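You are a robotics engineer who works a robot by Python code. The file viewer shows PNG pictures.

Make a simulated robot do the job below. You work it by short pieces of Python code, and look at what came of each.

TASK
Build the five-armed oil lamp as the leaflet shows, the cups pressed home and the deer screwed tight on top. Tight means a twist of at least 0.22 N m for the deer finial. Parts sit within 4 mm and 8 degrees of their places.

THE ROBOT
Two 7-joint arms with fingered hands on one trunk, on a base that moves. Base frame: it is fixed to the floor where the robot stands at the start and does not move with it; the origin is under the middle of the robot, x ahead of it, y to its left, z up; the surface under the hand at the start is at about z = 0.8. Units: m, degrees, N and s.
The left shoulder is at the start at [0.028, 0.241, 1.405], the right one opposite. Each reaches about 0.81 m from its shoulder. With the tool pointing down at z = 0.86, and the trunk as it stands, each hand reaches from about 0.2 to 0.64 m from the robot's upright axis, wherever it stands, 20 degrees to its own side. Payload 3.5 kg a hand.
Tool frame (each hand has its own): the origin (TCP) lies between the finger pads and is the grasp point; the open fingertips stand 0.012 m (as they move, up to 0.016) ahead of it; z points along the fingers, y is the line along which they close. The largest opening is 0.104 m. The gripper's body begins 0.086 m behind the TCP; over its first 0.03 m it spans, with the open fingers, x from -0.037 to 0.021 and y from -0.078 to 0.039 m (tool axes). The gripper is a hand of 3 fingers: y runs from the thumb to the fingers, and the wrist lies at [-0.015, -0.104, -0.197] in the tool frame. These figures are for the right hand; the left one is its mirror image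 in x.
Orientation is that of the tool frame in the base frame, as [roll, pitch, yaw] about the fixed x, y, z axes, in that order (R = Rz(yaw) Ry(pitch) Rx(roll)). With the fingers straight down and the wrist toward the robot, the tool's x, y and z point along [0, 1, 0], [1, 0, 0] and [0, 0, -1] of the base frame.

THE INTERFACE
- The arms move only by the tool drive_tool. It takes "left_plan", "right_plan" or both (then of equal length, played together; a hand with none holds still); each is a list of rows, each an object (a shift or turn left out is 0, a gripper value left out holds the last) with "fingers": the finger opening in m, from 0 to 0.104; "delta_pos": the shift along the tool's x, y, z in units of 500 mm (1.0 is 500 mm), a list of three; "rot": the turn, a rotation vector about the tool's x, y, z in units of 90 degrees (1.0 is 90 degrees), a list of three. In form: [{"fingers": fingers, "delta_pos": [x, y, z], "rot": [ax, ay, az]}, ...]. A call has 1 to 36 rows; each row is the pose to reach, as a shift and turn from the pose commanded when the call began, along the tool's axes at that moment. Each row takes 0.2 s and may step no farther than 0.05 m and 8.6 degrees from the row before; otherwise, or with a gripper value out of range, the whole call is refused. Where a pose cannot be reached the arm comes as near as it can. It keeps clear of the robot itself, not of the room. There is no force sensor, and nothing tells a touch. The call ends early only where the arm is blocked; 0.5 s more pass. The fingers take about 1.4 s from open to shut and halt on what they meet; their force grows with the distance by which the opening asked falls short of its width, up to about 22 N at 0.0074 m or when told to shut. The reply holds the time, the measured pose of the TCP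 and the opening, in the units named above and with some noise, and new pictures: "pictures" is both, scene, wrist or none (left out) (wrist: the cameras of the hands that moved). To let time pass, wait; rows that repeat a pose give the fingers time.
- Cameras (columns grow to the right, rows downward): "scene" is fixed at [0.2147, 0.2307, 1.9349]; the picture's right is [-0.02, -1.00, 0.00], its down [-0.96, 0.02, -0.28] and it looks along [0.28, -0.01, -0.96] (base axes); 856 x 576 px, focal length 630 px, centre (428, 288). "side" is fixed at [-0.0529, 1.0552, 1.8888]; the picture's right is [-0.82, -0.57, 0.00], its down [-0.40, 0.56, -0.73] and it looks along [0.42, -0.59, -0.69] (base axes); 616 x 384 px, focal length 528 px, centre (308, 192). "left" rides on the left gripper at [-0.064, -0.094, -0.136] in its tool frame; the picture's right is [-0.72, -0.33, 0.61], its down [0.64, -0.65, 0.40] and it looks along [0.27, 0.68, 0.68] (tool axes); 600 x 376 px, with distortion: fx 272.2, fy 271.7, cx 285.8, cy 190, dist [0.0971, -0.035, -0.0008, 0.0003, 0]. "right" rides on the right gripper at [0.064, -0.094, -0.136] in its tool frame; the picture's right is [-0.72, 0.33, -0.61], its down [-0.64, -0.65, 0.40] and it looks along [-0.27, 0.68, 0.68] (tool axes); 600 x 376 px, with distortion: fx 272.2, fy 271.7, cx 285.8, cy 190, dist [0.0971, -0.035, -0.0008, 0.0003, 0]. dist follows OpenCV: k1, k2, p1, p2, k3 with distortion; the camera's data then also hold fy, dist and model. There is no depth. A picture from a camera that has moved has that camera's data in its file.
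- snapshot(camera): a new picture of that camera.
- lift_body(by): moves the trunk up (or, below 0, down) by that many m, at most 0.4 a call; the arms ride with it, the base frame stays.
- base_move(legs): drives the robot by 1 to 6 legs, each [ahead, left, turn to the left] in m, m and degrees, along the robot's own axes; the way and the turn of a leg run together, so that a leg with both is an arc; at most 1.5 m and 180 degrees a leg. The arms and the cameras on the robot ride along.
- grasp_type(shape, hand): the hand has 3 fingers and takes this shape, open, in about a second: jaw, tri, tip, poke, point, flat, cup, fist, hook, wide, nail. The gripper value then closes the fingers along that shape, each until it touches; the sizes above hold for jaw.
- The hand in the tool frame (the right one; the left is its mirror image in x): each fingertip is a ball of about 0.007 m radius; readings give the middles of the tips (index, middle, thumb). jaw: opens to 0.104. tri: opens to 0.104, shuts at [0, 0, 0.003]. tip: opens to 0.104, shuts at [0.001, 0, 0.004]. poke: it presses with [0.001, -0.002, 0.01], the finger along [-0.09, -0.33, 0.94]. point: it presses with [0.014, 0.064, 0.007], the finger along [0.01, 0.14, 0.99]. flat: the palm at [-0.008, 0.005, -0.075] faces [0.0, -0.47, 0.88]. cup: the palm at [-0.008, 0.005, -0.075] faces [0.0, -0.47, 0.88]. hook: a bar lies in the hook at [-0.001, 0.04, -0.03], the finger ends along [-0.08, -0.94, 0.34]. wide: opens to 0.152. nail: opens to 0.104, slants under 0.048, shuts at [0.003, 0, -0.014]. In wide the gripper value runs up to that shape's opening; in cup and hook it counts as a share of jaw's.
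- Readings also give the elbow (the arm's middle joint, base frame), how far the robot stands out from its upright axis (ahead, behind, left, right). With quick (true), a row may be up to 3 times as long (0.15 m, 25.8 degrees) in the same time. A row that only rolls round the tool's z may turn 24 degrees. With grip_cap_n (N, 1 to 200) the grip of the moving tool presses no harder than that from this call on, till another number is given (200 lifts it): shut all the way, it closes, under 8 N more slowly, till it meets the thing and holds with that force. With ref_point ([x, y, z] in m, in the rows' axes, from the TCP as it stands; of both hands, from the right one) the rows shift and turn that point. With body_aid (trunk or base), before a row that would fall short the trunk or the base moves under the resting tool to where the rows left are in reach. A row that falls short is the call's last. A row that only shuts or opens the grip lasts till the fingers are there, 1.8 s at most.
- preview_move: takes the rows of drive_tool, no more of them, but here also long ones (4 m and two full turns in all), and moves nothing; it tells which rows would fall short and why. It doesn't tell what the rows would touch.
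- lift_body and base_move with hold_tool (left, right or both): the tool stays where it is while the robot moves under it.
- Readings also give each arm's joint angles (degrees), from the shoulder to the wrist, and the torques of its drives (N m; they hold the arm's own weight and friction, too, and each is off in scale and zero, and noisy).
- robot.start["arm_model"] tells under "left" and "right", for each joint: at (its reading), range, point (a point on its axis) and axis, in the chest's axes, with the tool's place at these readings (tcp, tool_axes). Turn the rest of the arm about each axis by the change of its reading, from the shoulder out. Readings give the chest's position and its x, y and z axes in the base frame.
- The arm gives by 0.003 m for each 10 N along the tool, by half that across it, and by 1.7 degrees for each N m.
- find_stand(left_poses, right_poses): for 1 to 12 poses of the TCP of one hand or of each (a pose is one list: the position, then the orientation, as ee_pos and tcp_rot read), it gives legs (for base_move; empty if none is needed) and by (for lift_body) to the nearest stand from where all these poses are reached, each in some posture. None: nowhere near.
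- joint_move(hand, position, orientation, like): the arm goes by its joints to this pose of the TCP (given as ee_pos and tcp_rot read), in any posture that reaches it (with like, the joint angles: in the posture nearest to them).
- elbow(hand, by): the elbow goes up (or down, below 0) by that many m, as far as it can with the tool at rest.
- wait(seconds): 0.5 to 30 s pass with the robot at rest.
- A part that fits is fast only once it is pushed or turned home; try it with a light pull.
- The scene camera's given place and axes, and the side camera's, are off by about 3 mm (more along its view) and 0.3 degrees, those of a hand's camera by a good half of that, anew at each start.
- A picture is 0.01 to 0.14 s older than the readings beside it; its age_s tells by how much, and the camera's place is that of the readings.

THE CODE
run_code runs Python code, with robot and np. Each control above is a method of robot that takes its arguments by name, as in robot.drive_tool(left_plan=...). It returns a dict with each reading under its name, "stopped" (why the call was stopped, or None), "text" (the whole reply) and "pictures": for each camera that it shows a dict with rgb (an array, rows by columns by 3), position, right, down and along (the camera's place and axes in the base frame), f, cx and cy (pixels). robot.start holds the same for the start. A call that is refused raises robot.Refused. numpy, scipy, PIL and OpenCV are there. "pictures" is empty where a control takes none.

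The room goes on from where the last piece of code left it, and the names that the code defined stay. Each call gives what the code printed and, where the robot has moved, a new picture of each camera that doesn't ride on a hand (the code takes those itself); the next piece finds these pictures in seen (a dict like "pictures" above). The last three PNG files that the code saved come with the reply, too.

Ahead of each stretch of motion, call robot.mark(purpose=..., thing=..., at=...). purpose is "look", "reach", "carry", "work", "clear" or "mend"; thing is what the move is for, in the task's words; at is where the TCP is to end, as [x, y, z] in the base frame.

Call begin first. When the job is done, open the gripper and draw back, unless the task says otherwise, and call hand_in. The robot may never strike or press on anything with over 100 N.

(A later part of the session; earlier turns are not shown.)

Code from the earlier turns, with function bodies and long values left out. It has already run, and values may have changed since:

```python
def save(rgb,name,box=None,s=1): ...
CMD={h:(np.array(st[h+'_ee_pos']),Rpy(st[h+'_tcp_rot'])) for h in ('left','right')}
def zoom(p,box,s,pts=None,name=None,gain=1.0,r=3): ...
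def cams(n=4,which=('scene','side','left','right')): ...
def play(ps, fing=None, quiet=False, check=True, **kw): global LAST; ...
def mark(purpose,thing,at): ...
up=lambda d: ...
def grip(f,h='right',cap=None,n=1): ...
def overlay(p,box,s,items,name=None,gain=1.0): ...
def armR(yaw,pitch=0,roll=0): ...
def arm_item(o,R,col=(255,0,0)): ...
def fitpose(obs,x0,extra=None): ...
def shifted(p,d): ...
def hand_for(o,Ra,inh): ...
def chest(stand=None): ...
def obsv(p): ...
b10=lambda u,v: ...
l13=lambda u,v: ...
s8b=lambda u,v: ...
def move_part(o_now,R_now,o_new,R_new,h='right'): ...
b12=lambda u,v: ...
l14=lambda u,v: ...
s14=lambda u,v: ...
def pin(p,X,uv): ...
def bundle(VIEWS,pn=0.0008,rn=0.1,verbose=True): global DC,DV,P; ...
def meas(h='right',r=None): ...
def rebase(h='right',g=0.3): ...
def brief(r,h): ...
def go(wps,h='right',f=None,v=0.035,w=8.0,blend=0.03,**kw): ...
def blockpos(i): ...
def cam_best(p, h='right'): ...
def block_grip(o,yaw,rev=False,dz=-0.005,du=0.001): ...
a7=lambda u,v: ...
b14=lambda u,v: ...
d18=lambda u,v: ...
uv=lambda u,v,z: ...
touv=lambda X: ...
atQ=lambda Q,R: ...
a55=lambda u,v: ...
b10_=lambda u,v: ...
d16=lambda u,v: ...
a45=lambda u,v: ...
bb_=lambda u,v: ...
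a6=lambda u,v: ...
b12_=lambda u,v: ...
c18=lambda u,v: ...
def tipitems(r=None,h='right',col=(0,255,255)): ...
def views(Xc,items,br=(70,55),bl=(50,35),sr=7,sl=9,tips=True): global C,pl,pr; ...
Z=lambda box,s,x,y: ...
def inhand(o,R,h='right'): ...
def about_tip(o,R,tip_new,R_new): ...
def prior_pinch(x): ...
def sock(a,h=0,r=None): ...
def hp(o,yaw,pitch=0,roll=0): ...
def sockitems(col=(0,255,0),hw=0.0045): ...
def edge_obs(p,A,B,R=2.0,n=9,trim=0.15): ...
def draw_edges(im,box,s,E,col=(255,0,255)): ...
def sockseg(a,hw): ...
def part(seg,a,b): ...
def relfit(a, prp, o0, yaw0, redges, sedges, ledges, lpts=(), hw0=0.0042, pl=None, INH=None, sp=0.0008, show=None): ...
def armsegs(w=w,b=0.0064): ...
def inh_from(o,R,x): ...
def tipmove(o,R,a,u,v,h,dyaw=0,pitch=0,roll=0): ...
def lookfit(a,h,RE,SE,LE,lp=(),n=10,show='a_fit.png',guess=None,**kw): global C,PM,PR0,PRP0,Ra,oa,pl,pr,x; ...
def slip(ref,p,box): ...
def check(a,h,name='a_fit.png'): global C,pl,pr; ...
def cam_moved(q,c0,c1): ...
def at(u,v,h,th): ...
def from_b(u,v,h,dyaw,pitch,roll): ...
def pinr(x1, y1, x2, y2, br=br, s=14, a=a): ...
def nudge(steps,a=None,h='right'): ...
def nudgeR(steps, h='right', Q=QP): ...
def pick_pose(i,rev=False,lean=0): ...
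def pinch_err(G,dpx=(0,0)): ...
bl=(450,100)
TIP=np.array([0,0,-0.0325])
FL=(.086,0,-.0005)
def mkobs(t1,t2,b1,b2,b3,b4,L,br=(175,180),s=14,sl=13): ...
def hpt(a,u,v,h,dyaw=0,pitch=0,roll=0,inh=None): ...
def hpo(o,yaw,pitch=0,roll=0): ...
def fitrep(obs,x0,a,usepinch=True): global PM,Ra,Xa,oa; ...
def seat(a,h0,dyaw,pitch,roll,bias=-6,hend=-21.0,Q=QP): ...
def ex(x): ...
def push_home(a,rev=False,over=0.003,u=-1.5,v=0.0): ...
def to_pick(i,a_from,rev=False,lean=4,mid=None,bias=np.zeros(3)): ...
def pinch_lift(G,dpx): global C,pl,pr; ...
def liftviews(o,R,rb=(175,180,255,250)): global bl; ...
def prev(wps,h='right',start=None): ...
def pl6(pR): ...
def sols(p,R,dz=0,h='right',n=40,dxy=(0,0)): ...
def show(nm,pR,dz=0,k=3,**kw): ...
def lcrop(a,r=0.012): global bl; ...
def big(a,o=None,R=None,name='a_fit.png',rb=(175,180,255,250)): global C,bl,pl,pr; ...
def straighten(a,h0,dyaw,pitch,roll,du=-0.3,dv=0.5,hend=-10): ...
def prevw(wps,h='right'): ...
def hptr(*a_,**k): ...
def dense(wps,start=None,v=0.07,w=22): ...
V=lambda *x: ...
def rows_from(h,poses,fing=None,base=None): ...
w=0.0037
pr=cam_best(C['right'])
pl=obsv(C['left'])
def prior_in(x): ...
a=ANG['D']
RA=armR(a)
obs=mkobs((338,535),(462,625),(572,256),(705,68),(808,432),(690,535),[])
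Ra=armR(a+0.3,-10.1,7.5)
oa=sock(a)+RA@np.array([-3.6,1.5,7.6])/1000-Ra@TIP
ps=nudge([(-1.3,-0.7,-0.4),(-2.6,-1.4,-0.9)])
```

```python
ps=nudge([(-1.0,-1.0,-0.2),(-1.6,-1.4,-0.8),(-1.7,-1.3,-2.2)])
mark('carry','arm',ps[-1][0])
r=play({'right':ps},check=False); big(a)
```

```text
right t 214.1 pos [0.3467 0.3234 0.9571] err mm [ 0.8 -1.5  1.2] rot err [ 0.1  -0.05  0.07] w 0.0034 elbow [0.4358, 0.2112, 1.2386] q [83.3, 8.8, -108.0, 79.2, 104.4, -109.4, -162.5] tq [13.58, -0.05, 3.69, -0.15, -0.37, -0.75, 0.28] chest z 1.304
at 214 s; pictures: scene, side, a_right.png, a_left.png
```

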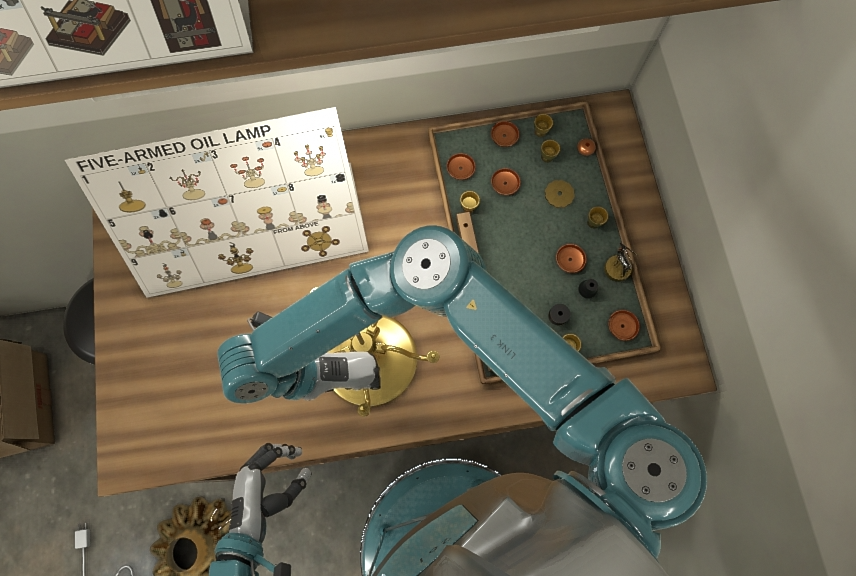

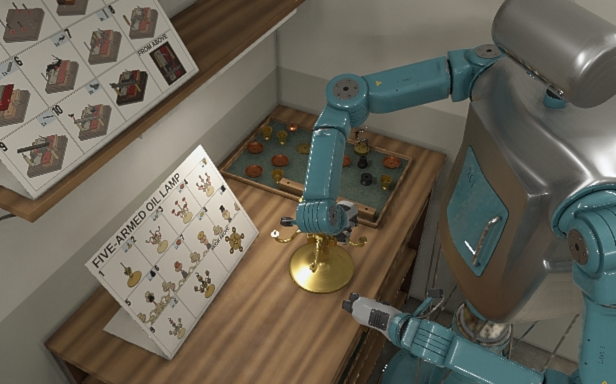

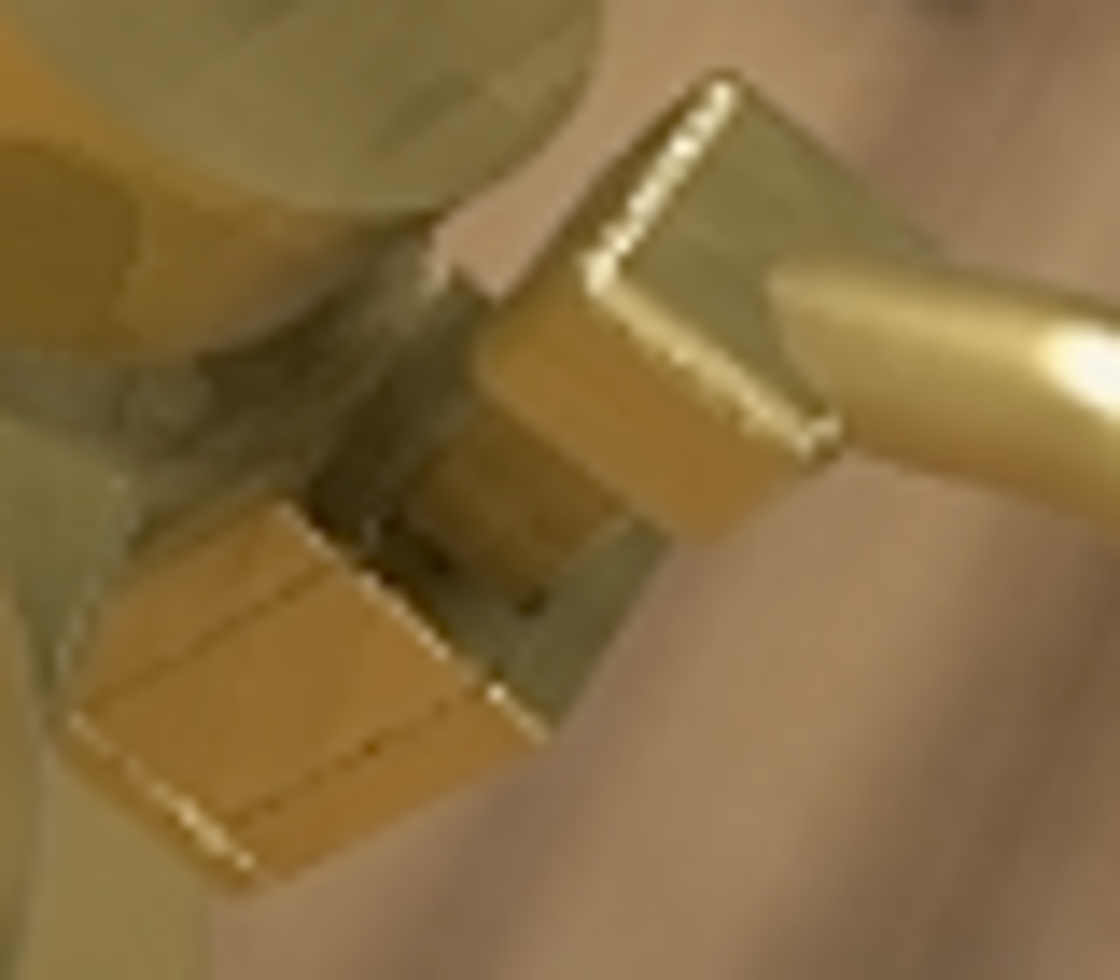

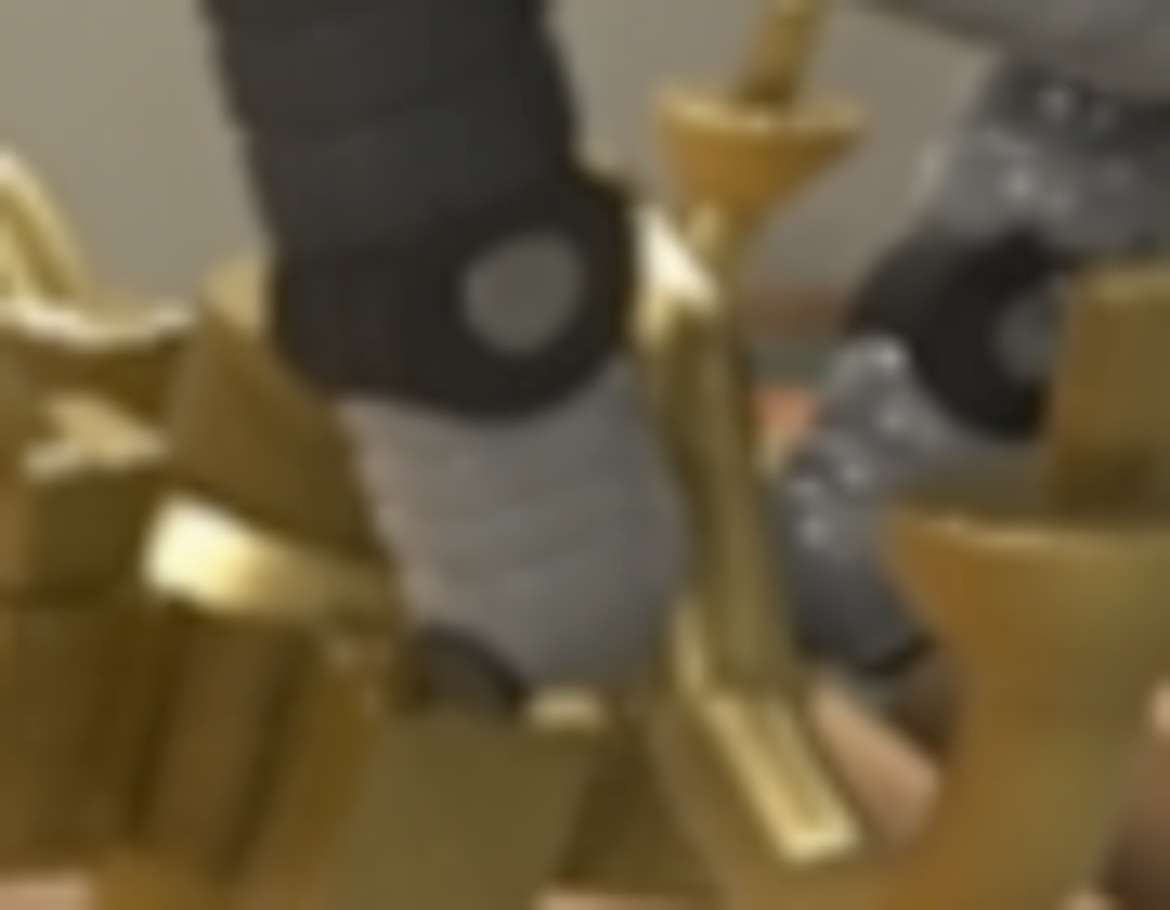

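```python
prp=pinr(388,497,532,617,br=(175,180),a=a)
obs=mkobs(None,None,(594,268),(724,80),(820,448),(705,548),[])
pm,Rm=meas('right'); PM=(pm+prp['position']-pr['position'],Rm)
Xa,f=fitpose(obs,np.r_[sock(a,0.030),a,-9,10],prior_in); oa,Ra=Xa[:3],armR(*Xa[3:6]); print(f.round(1))
tip=(RA.T@(oa+Ra@TIP-sock(a))*1000); ang=(Xa[3:]-[a,0,0]); print('tip',tip.round(2),ang.round(1))
if -5<tip[2]<-2:
    ps=straighten(a,tip[2],np.clip(ang[0],-1,1)*0.5,-10.5,8.0,du=0.7,dv=0.5,hend=-9)
    mark('carry','arm',ps[-1][0])
    r=play({'right':ps},check=True); big(a)
```

```text
pin [ 1.8  0.7 -1. ]
[ 0.2  1.3  1.2  0.1 -1.  -1.7 -0.4  0.4  0.3 -1.  -0.9 -0.1 -0.1]
tip [-0.02 -0.03 -2.92] [ 0.8 -9.3  9.5]
right t 215.3 pos [0.3441 0.3205 0.9439] err mm [ 2.4 -0.6 -0.3] rot err [ 0.08  0.1  -0.41] w 0.0034 elbow [0.4448, 0.1946, 1.247] q [84.5, 12.2, -109.8, 91.3, 98.1, -100.8, -150.4] tq [12.95, 0.51, 4.28, 0.8, 0.04, -0.76, 0.19] chest z 1.3053
at 215 s; pictures: scene, side, a_right.png, a_left.png
```

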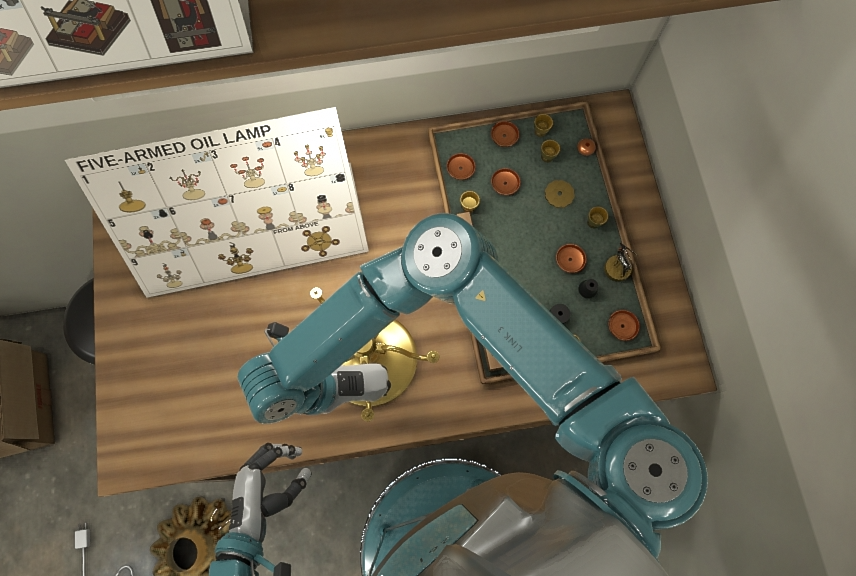

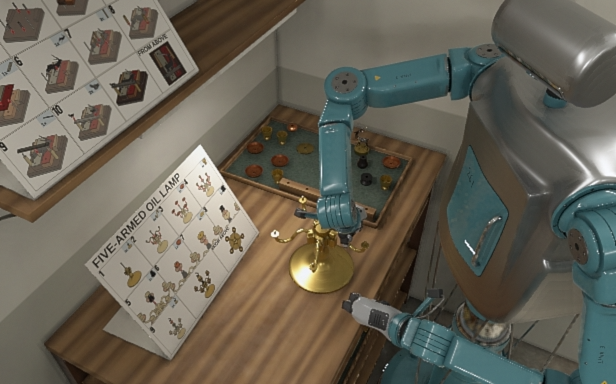

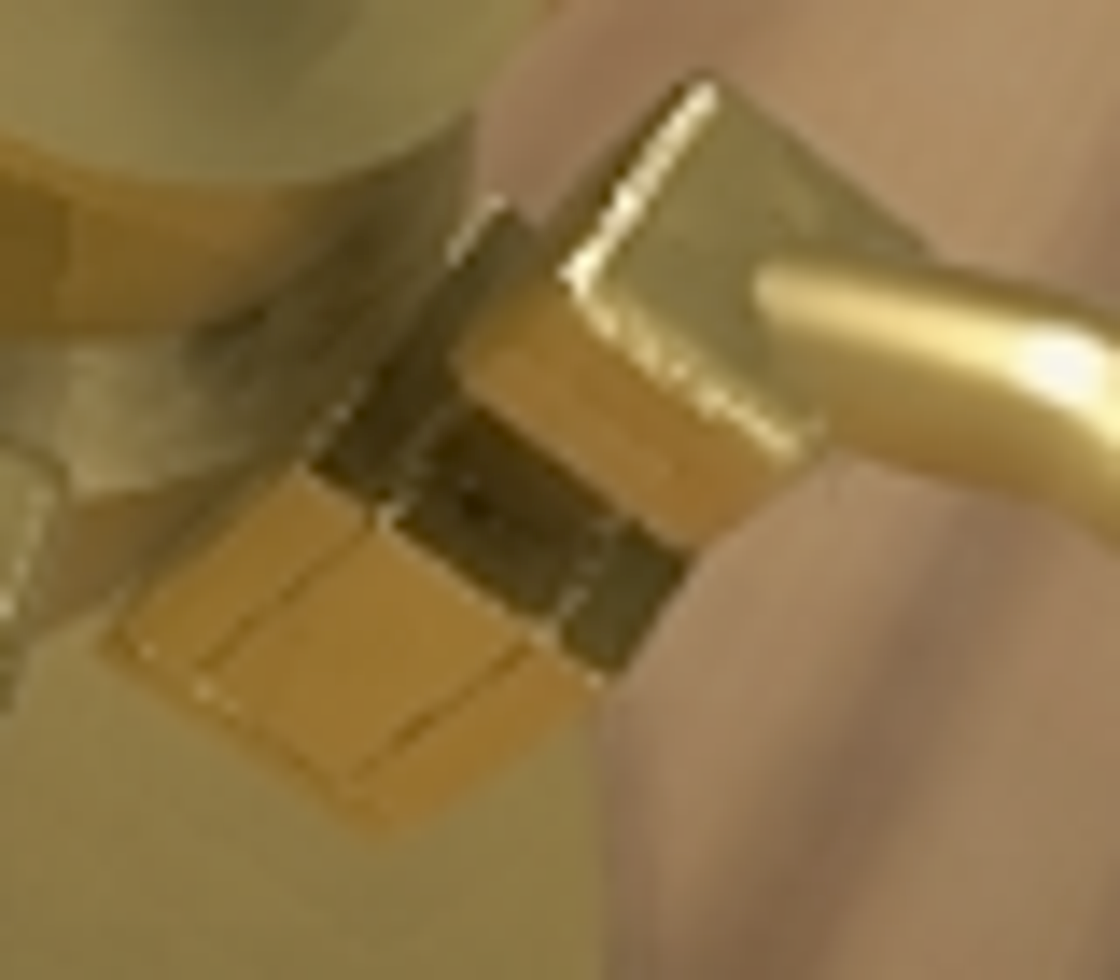

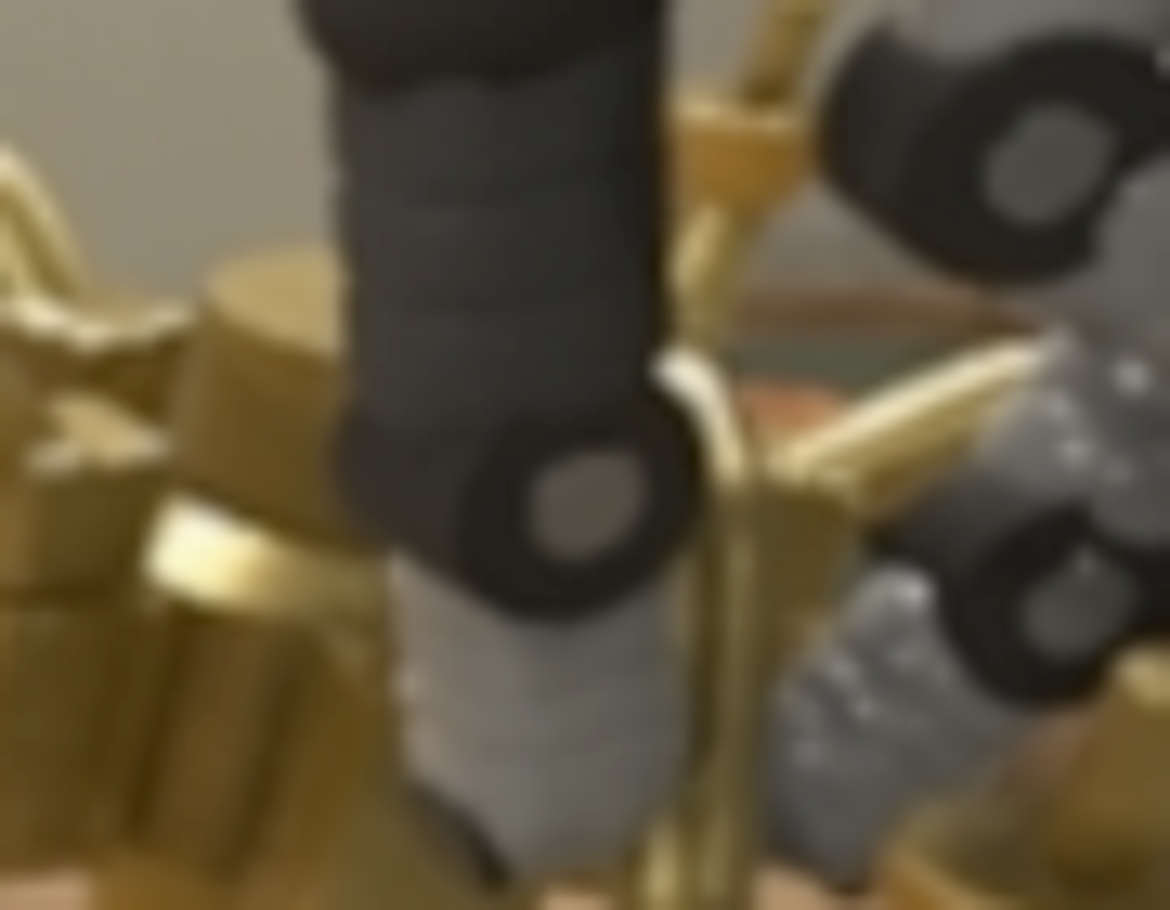

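```python
ps=nudge([(0.1,-0.4,-3),(0.1,-0.4,-7),(0.1,-0.4,-9.7)])
mark('work','arm',ps[-1][0])
r=play({'right':ps},check=False); big(a)
it=[arm_item(sock(a,0.0122),armR(a,-1))]+sockitems(hw=.0042)
overlay(pl,(bl[0],bl[1]+10,bl[0]+120,bl[1]+125),9,it,'a_fit.png',gain=1.2)
```

```text
right t 216.2 pos [0.3432 0.32   0.9358] err mm [ 1.6 -1.4  1.2] rot err [ 0.05  0.23 -0.24] w 0.0034 elbow [0.4422, 0.1954, 1.2397] q [83.5, 11.9, -110.2, 90.2, 97.2, -100.2, -150.9] tq [13.09, 0.7, 4.07, 0.75, -0.15, -0.76, 0.28] chest z 1.3053
at 216 s; pictures: scene, side, a_right.png, a_left.png, a_fit.png
```

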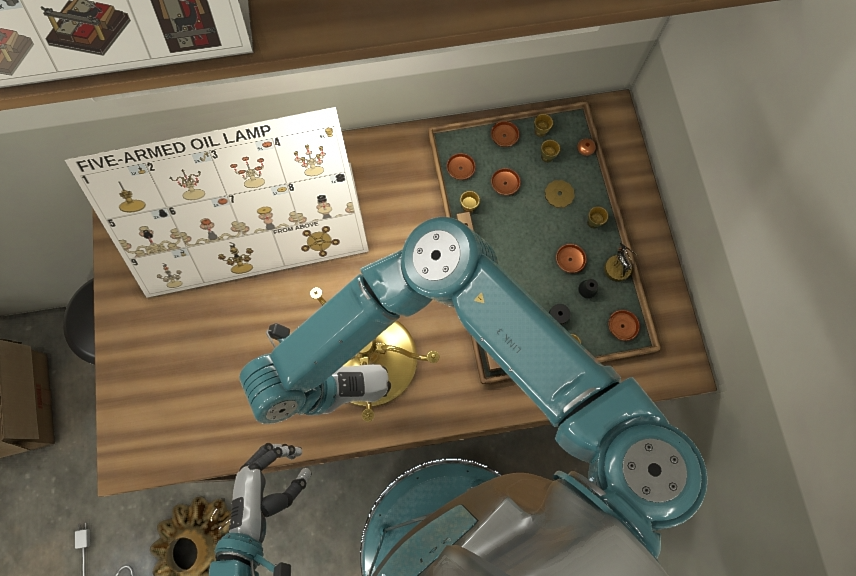

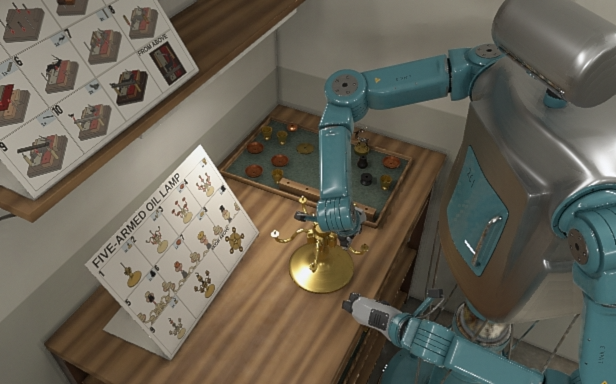

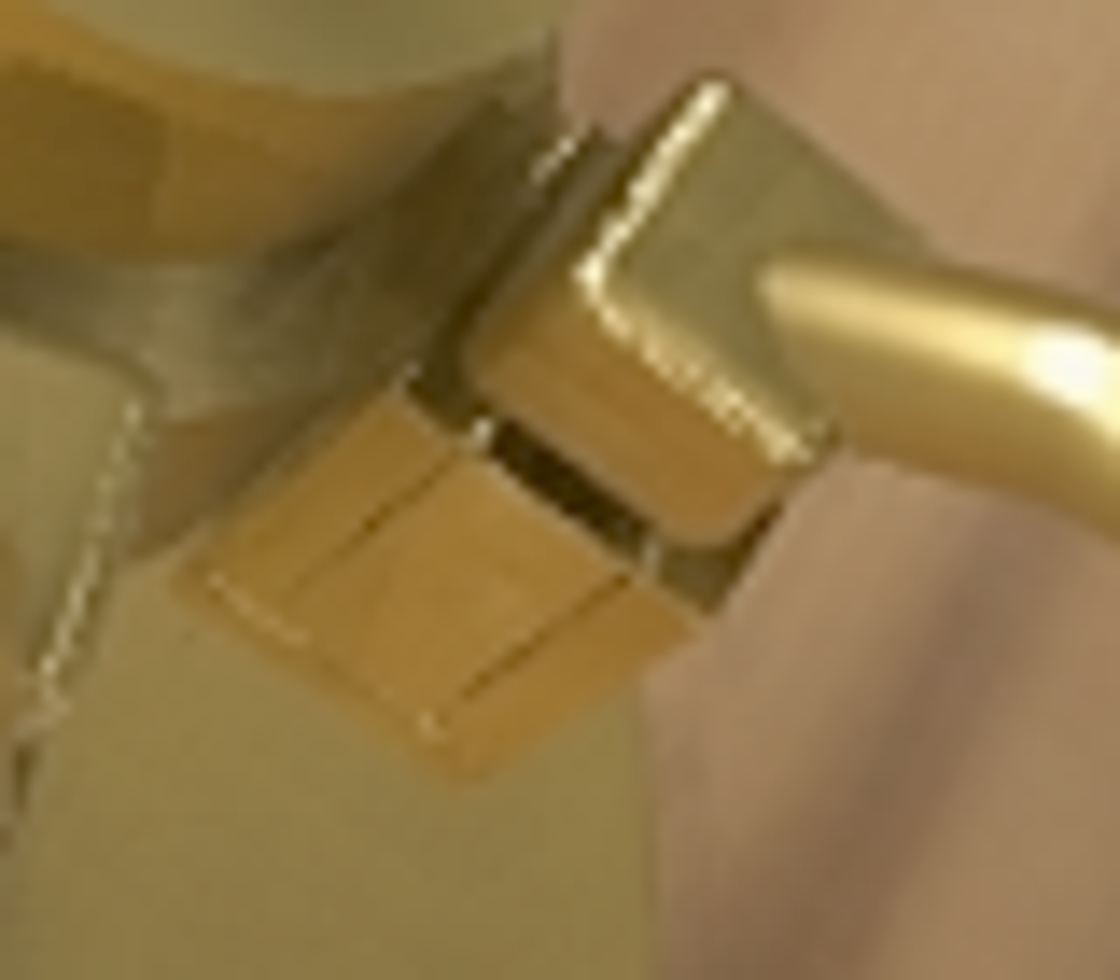

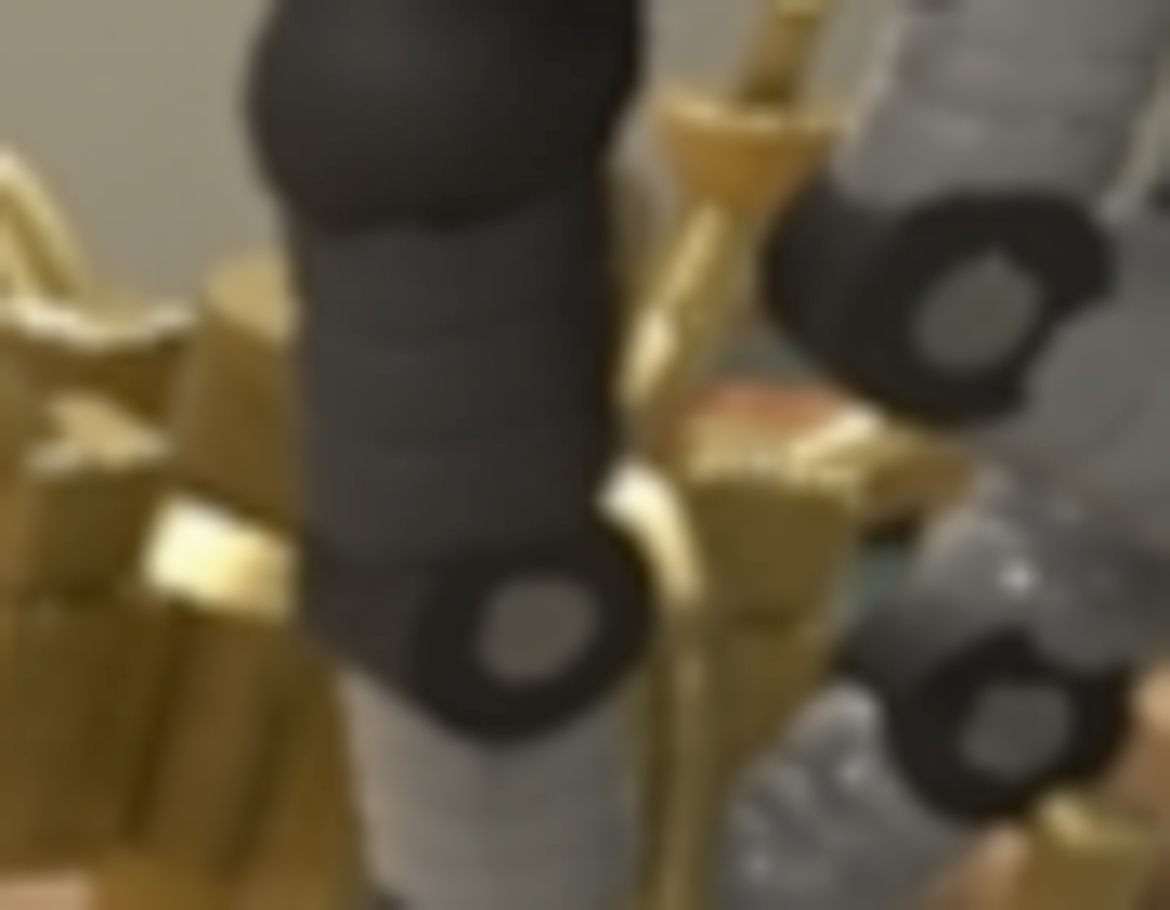

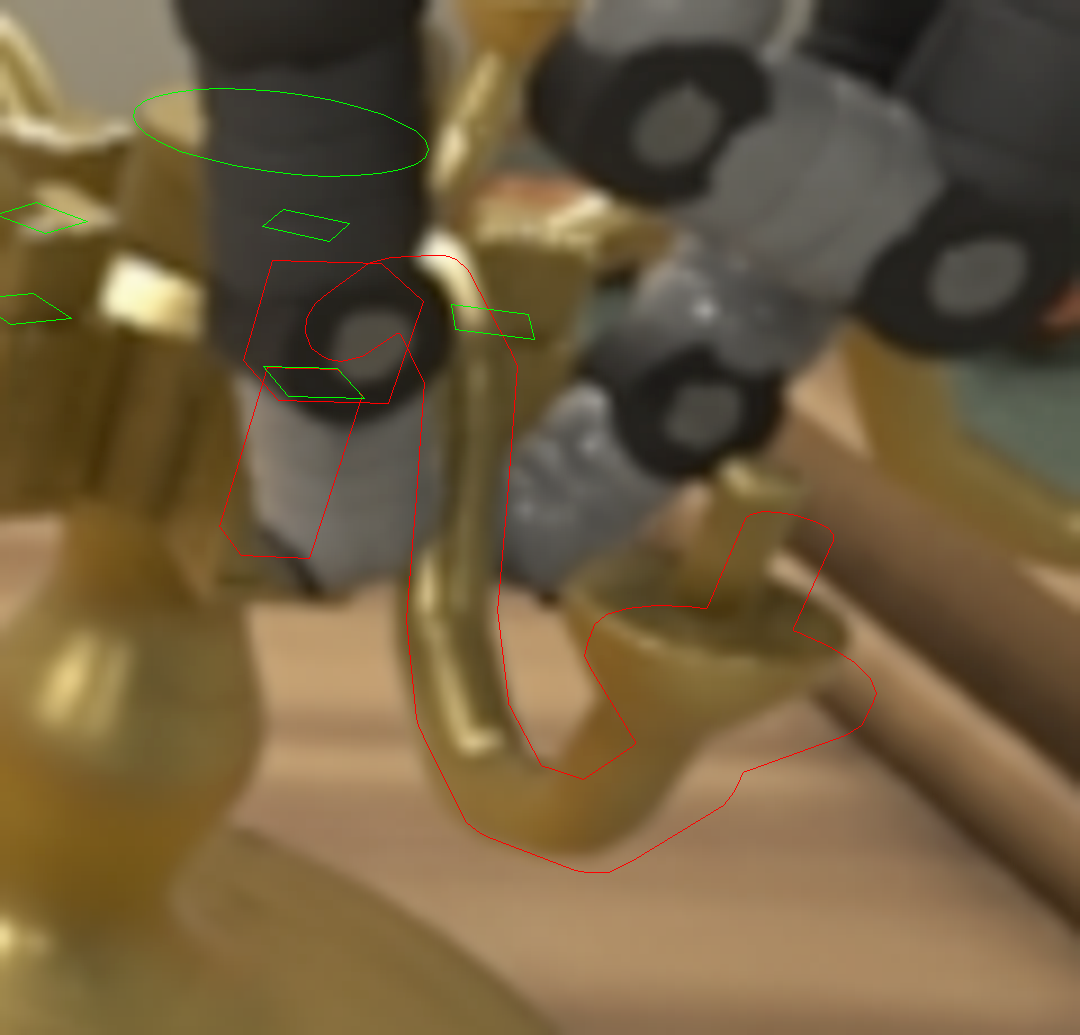

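```python
ps=nudge([(0.3,0,-1.8)])
r=play({'right':ps},check=False)
mark('clear','arm',CMD['right'][0])
r=grip(0.022); big(a)
overlay(pl,(bl[0],bl[1]+10,bl[0]+120,bl[1]+125),9,it,'a_fit.png',gain=1.2)
```

```text
right t 216.9 pos [0.3435 0.3214 0.9344] err mm [ 2.2 -0.   1.6] rot err [ 0.05  0.2  -0.3 ] w 0.0034 elbow [0.4441, 0.196, 1.2418] q [83.3, 11.8, -110.3, 89.9, 97.1, -100.1, -151.0] tq [12.81, 0.73, 3.82, 0.51, -0.32, -0.53, 0.22] chest z 1.3053 
right t 218.6 pos [0.3437 0.3206 0.9337] err mm [ 2.4 -0.9  0.9] rot err [ 0.02  0.2  -0.29] w 0.0197 elbow [0.4415, 0.1993, 1.2406] q [83.3, 11.8, -110.3, 89.8, 97.0, -100.1, -151.1] tq [12.68, -0.95, 4.35, 1.11, 0.29, -0.61, 0.18] chest z 1.3053 
tips [[0.0008, 0.0178, 0.0043], [-0.0087, -0.004, -0.0484], [0.0003, -0.0188, 0.003]]
at 219 s; pictures: scene, side, a_right.png, a_left.png, a_fit.png
```

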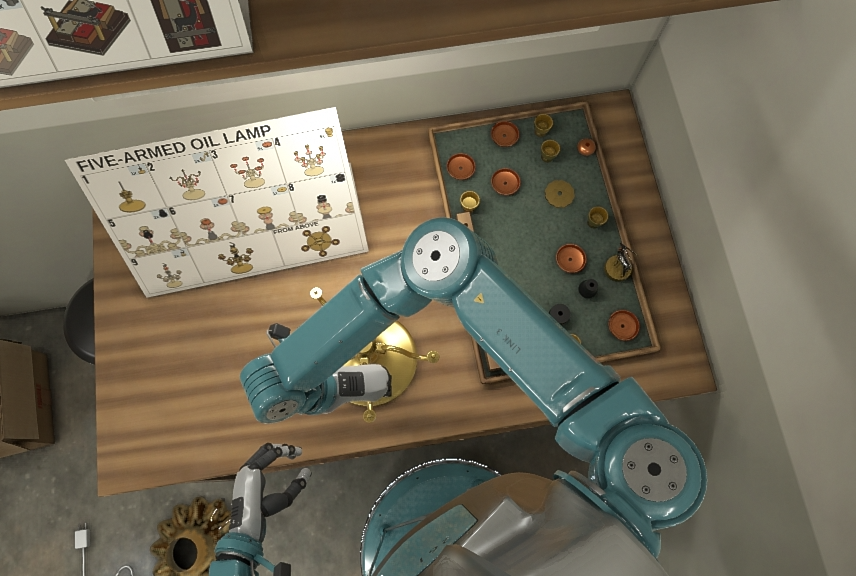

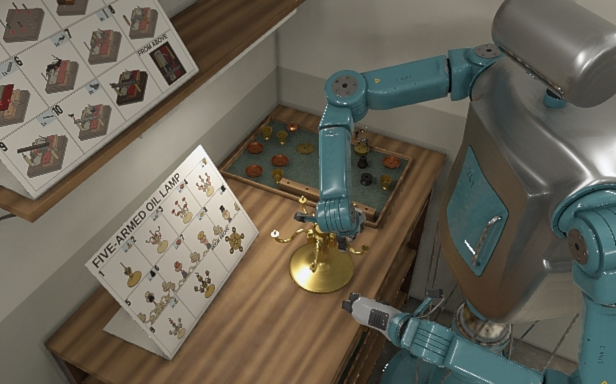

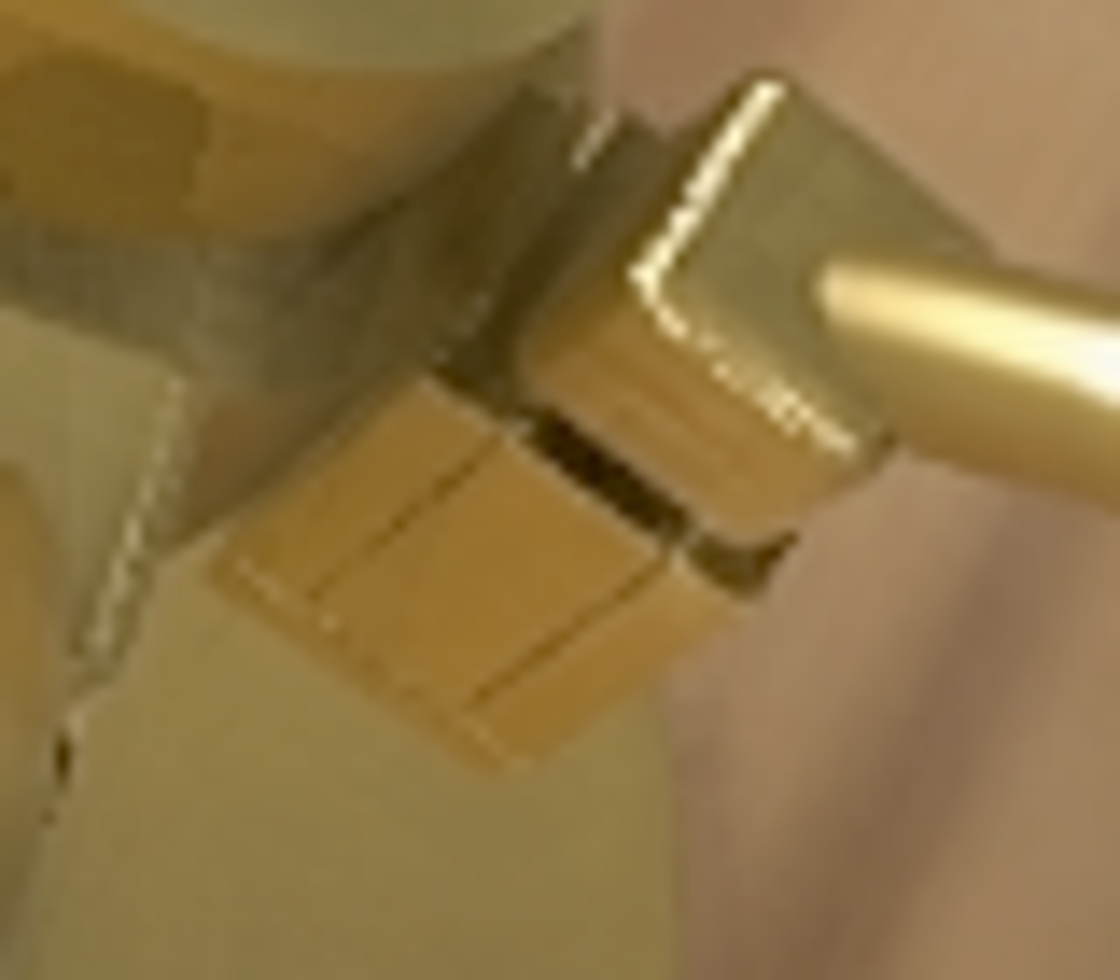

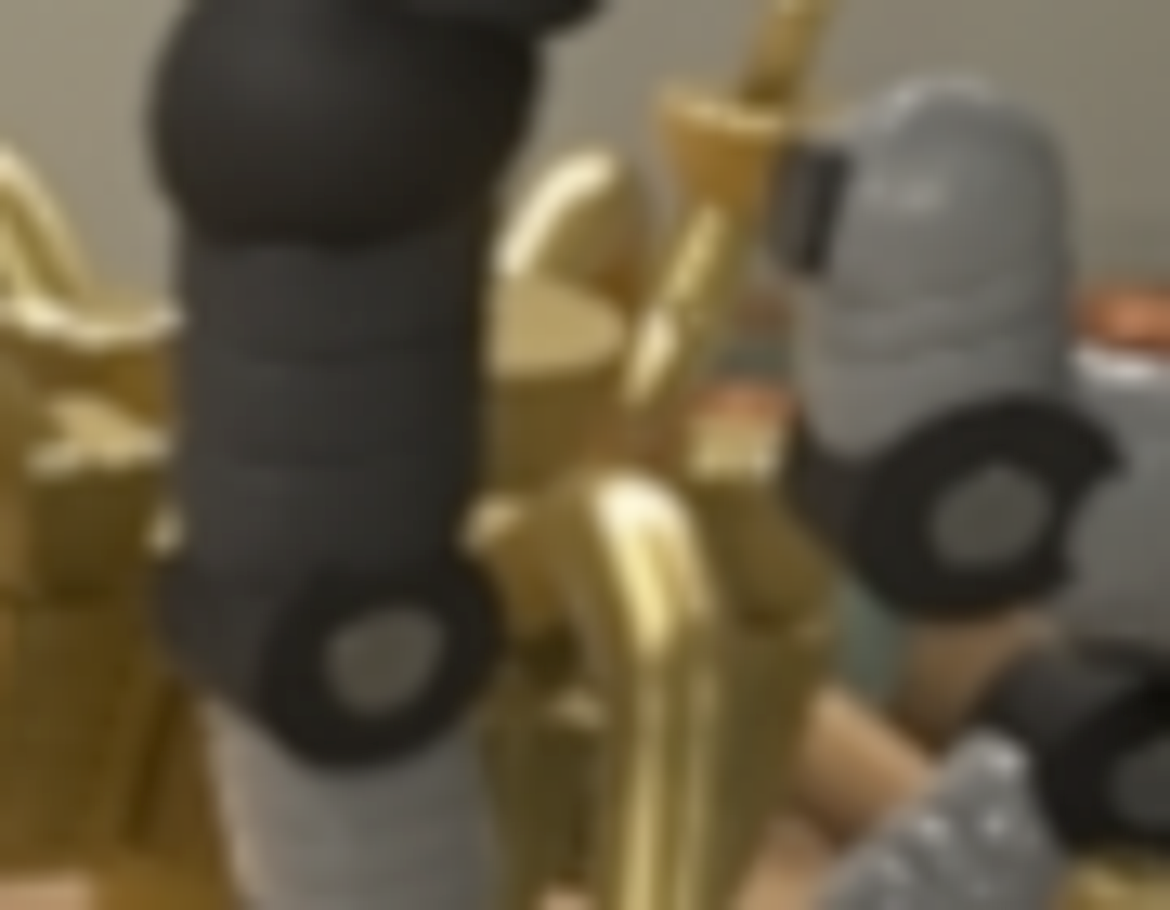

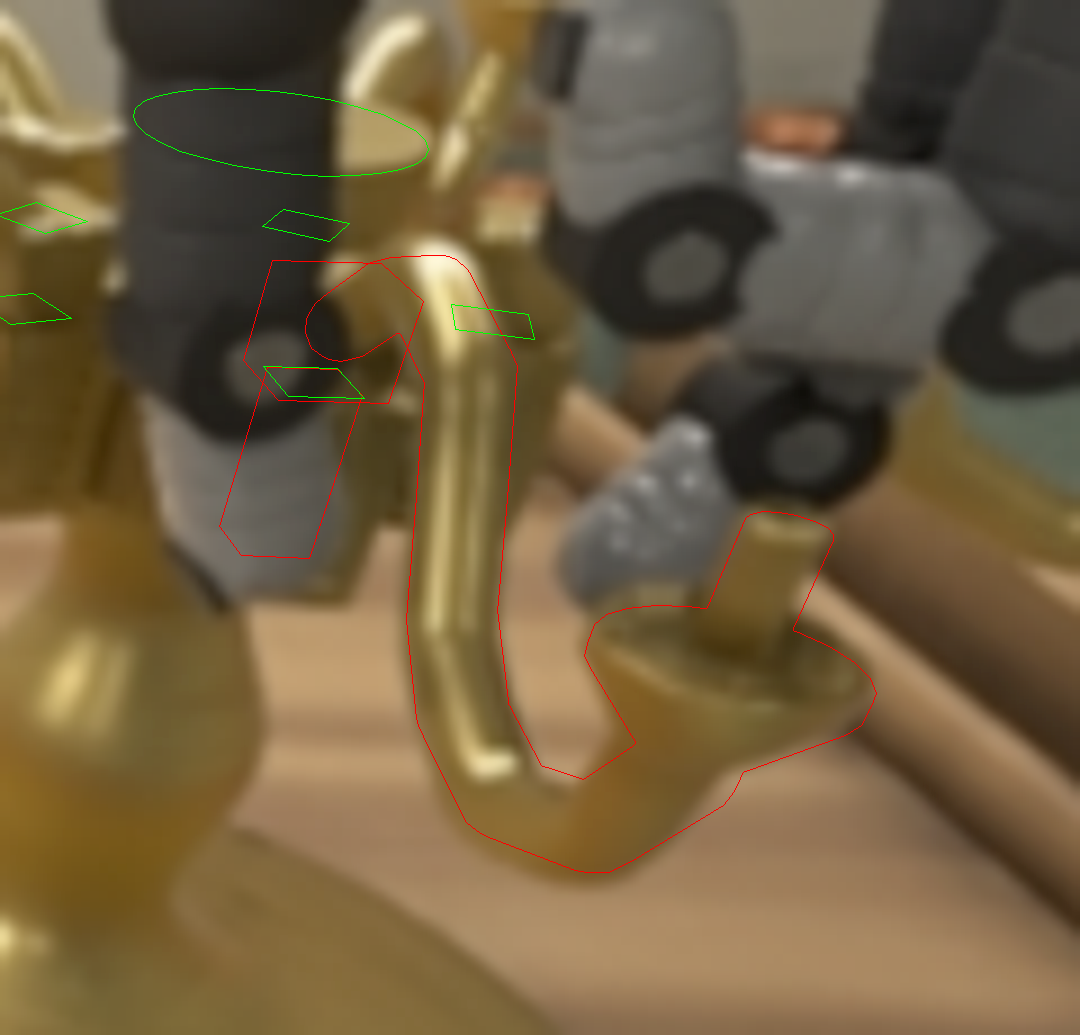

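```python
SH=0.0078
uvm=(Z((175,180),14,425,378)+Z((175,180),14,750,602))/2
prp=pin(pr,sock(a)+RA@np.array([0,-SH,0]),uvm); print(((prp['position']-pr['position'])*1000).round(1))
obs=mkobs(None,None,(640,273),(770,78),(868,445),(738,545),[])
obs.append((pl,tuple(FL+np.array([0,0,0.0])),Z((bl[0],bl[1]+10),9,735,655),1.0))
def prior_seat(x):
    R=armR(*x[3:6]); t=RA.T@(x[:3]+R@TIP-sock(a))*1000
    return np.r_[t[0]/0.3,t[1]/0.3,(x[3]-a)/1.5,x[5]/1.2,(x[4])/2]
Xa,f=fitpose(obs,np.r_[sock(a,0.013),a,0,0],prior_seat); oa,Ra=Xa[:3],armR(*Xa[3:6]); print(f.round(1),FL)
print('top above seat',(oa[2]-sock(a,0.0122)[2])*1000,(Xa[3:]-[a,0,0]).round(1))
sq=[sock(a)+RA@np.array([x,y,0])*SH for x,y in [(-1,-1),(1,-1),(1,1),(-1,1)]]
overlay(prp,(175,180,255,250),14,[arm_item(sock(a,0.0122),armR(a,1)),((0,255,0),[np.array(sq)],1)],'a_right.png',gain=1.5)
```

```text
[ 1.6  0.6 -0.6]
[ 0.4  0.5  0.5 -0.1 -1.3 -1.4  0.4  0.5  0.   0.5  0.3 -0.5  0.4  1.   0. ] (0.086, 0, -0.0005)
top above seat 1.2059923032047282 [0.7 0.1 1.3]
at 219 s; pictures: a_right.png
```

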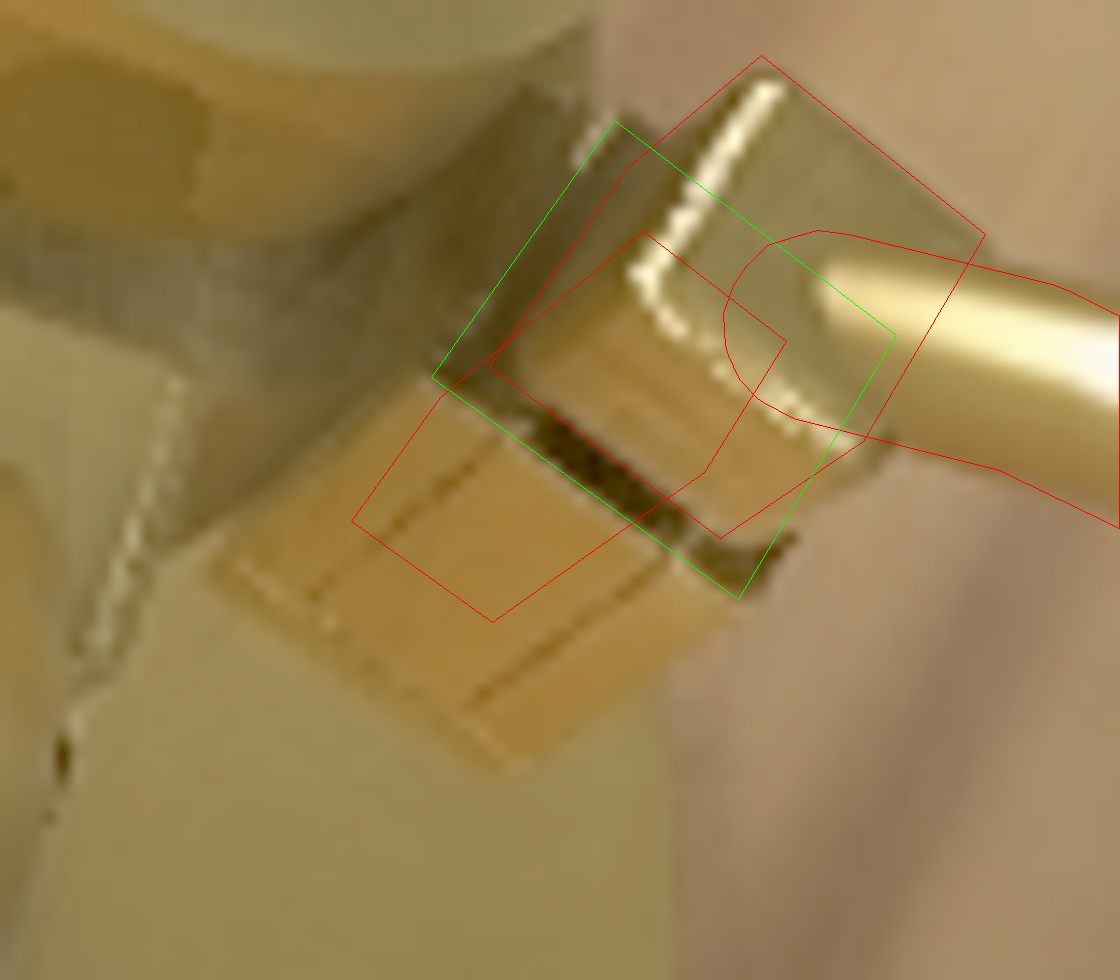

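```python
C=cams(16); pl=obsv(C['left'])
box=(bl[0]+28,bl[1]+30,bl[0]+68,bl[1]+66)
A=overlay(pl,box,22,[],gain=1.8); B=overlay(pl,box,22,[arm_item(sock(a,0.0122),armR(a,0)),((0,255,0),[np.array(sq)],1)],gain=1.8)
save(np.hstack([A,B]),'a_left.png')
```

```text
at 219 s; pictures: a_left.png
```

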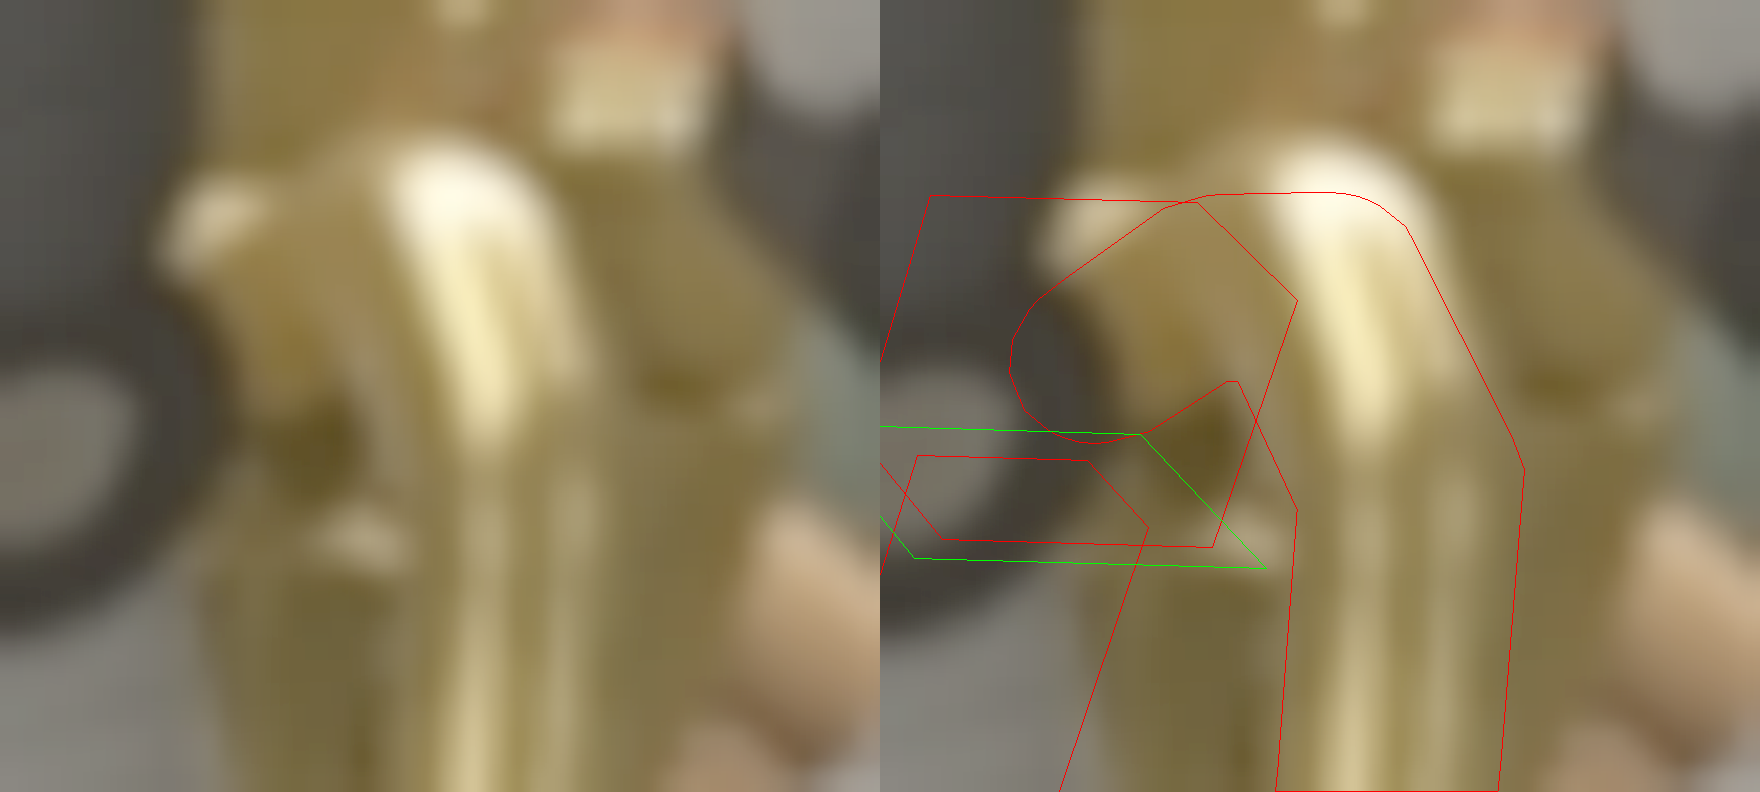

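```python
r=push_home(a,over=0.0005,u=2.5,v=-0.3); big(a)
overlay(pl,(bl[0],bl[1]+10,bl[0]+120,bl[1]+125),9,it,'a_fit.png',gain=1.2)
```

```text
right t 218.9 pos [0.3437 0.3206 0.9337] err mm [ 2.4 -0.9  0.9] rot err [ 0.02  0.2  -0.29] w 0.0197 elbow [0.4415, 0.1993, 1.2406] q [83.3, 11.8, -110.3, 89.8, 97.0, -100.1, -151.1] tq [12.65, -0.75, 4.33, 1.06, 0.29, -0.59, 0.18] chest z 1.3053 
right t 221.4 pos [0.3836 0.3236 0.9533] err mm [ 2.3 -0.1  2. ] rot err [-0.02  0.02 -0.12] w 0.0 elbow [0.443, 0.2036, 1.262] q [87.4, 11.0, -113.5, 91.7, 92.2, -103.1, -146.5] tq [12.52, -0.22, 4.08, 0.75, 0.17, -0.58, 0.19] chest z 1.3058 
[[0.0015, 0.0044, 0.0045], [-0.0078, -0.0044, -0.0533], [0.0001, -0.0059, 0.0029]]
at 221 s; pictures: scene, side, a_right.png, a_left.png, a_fit.png
```

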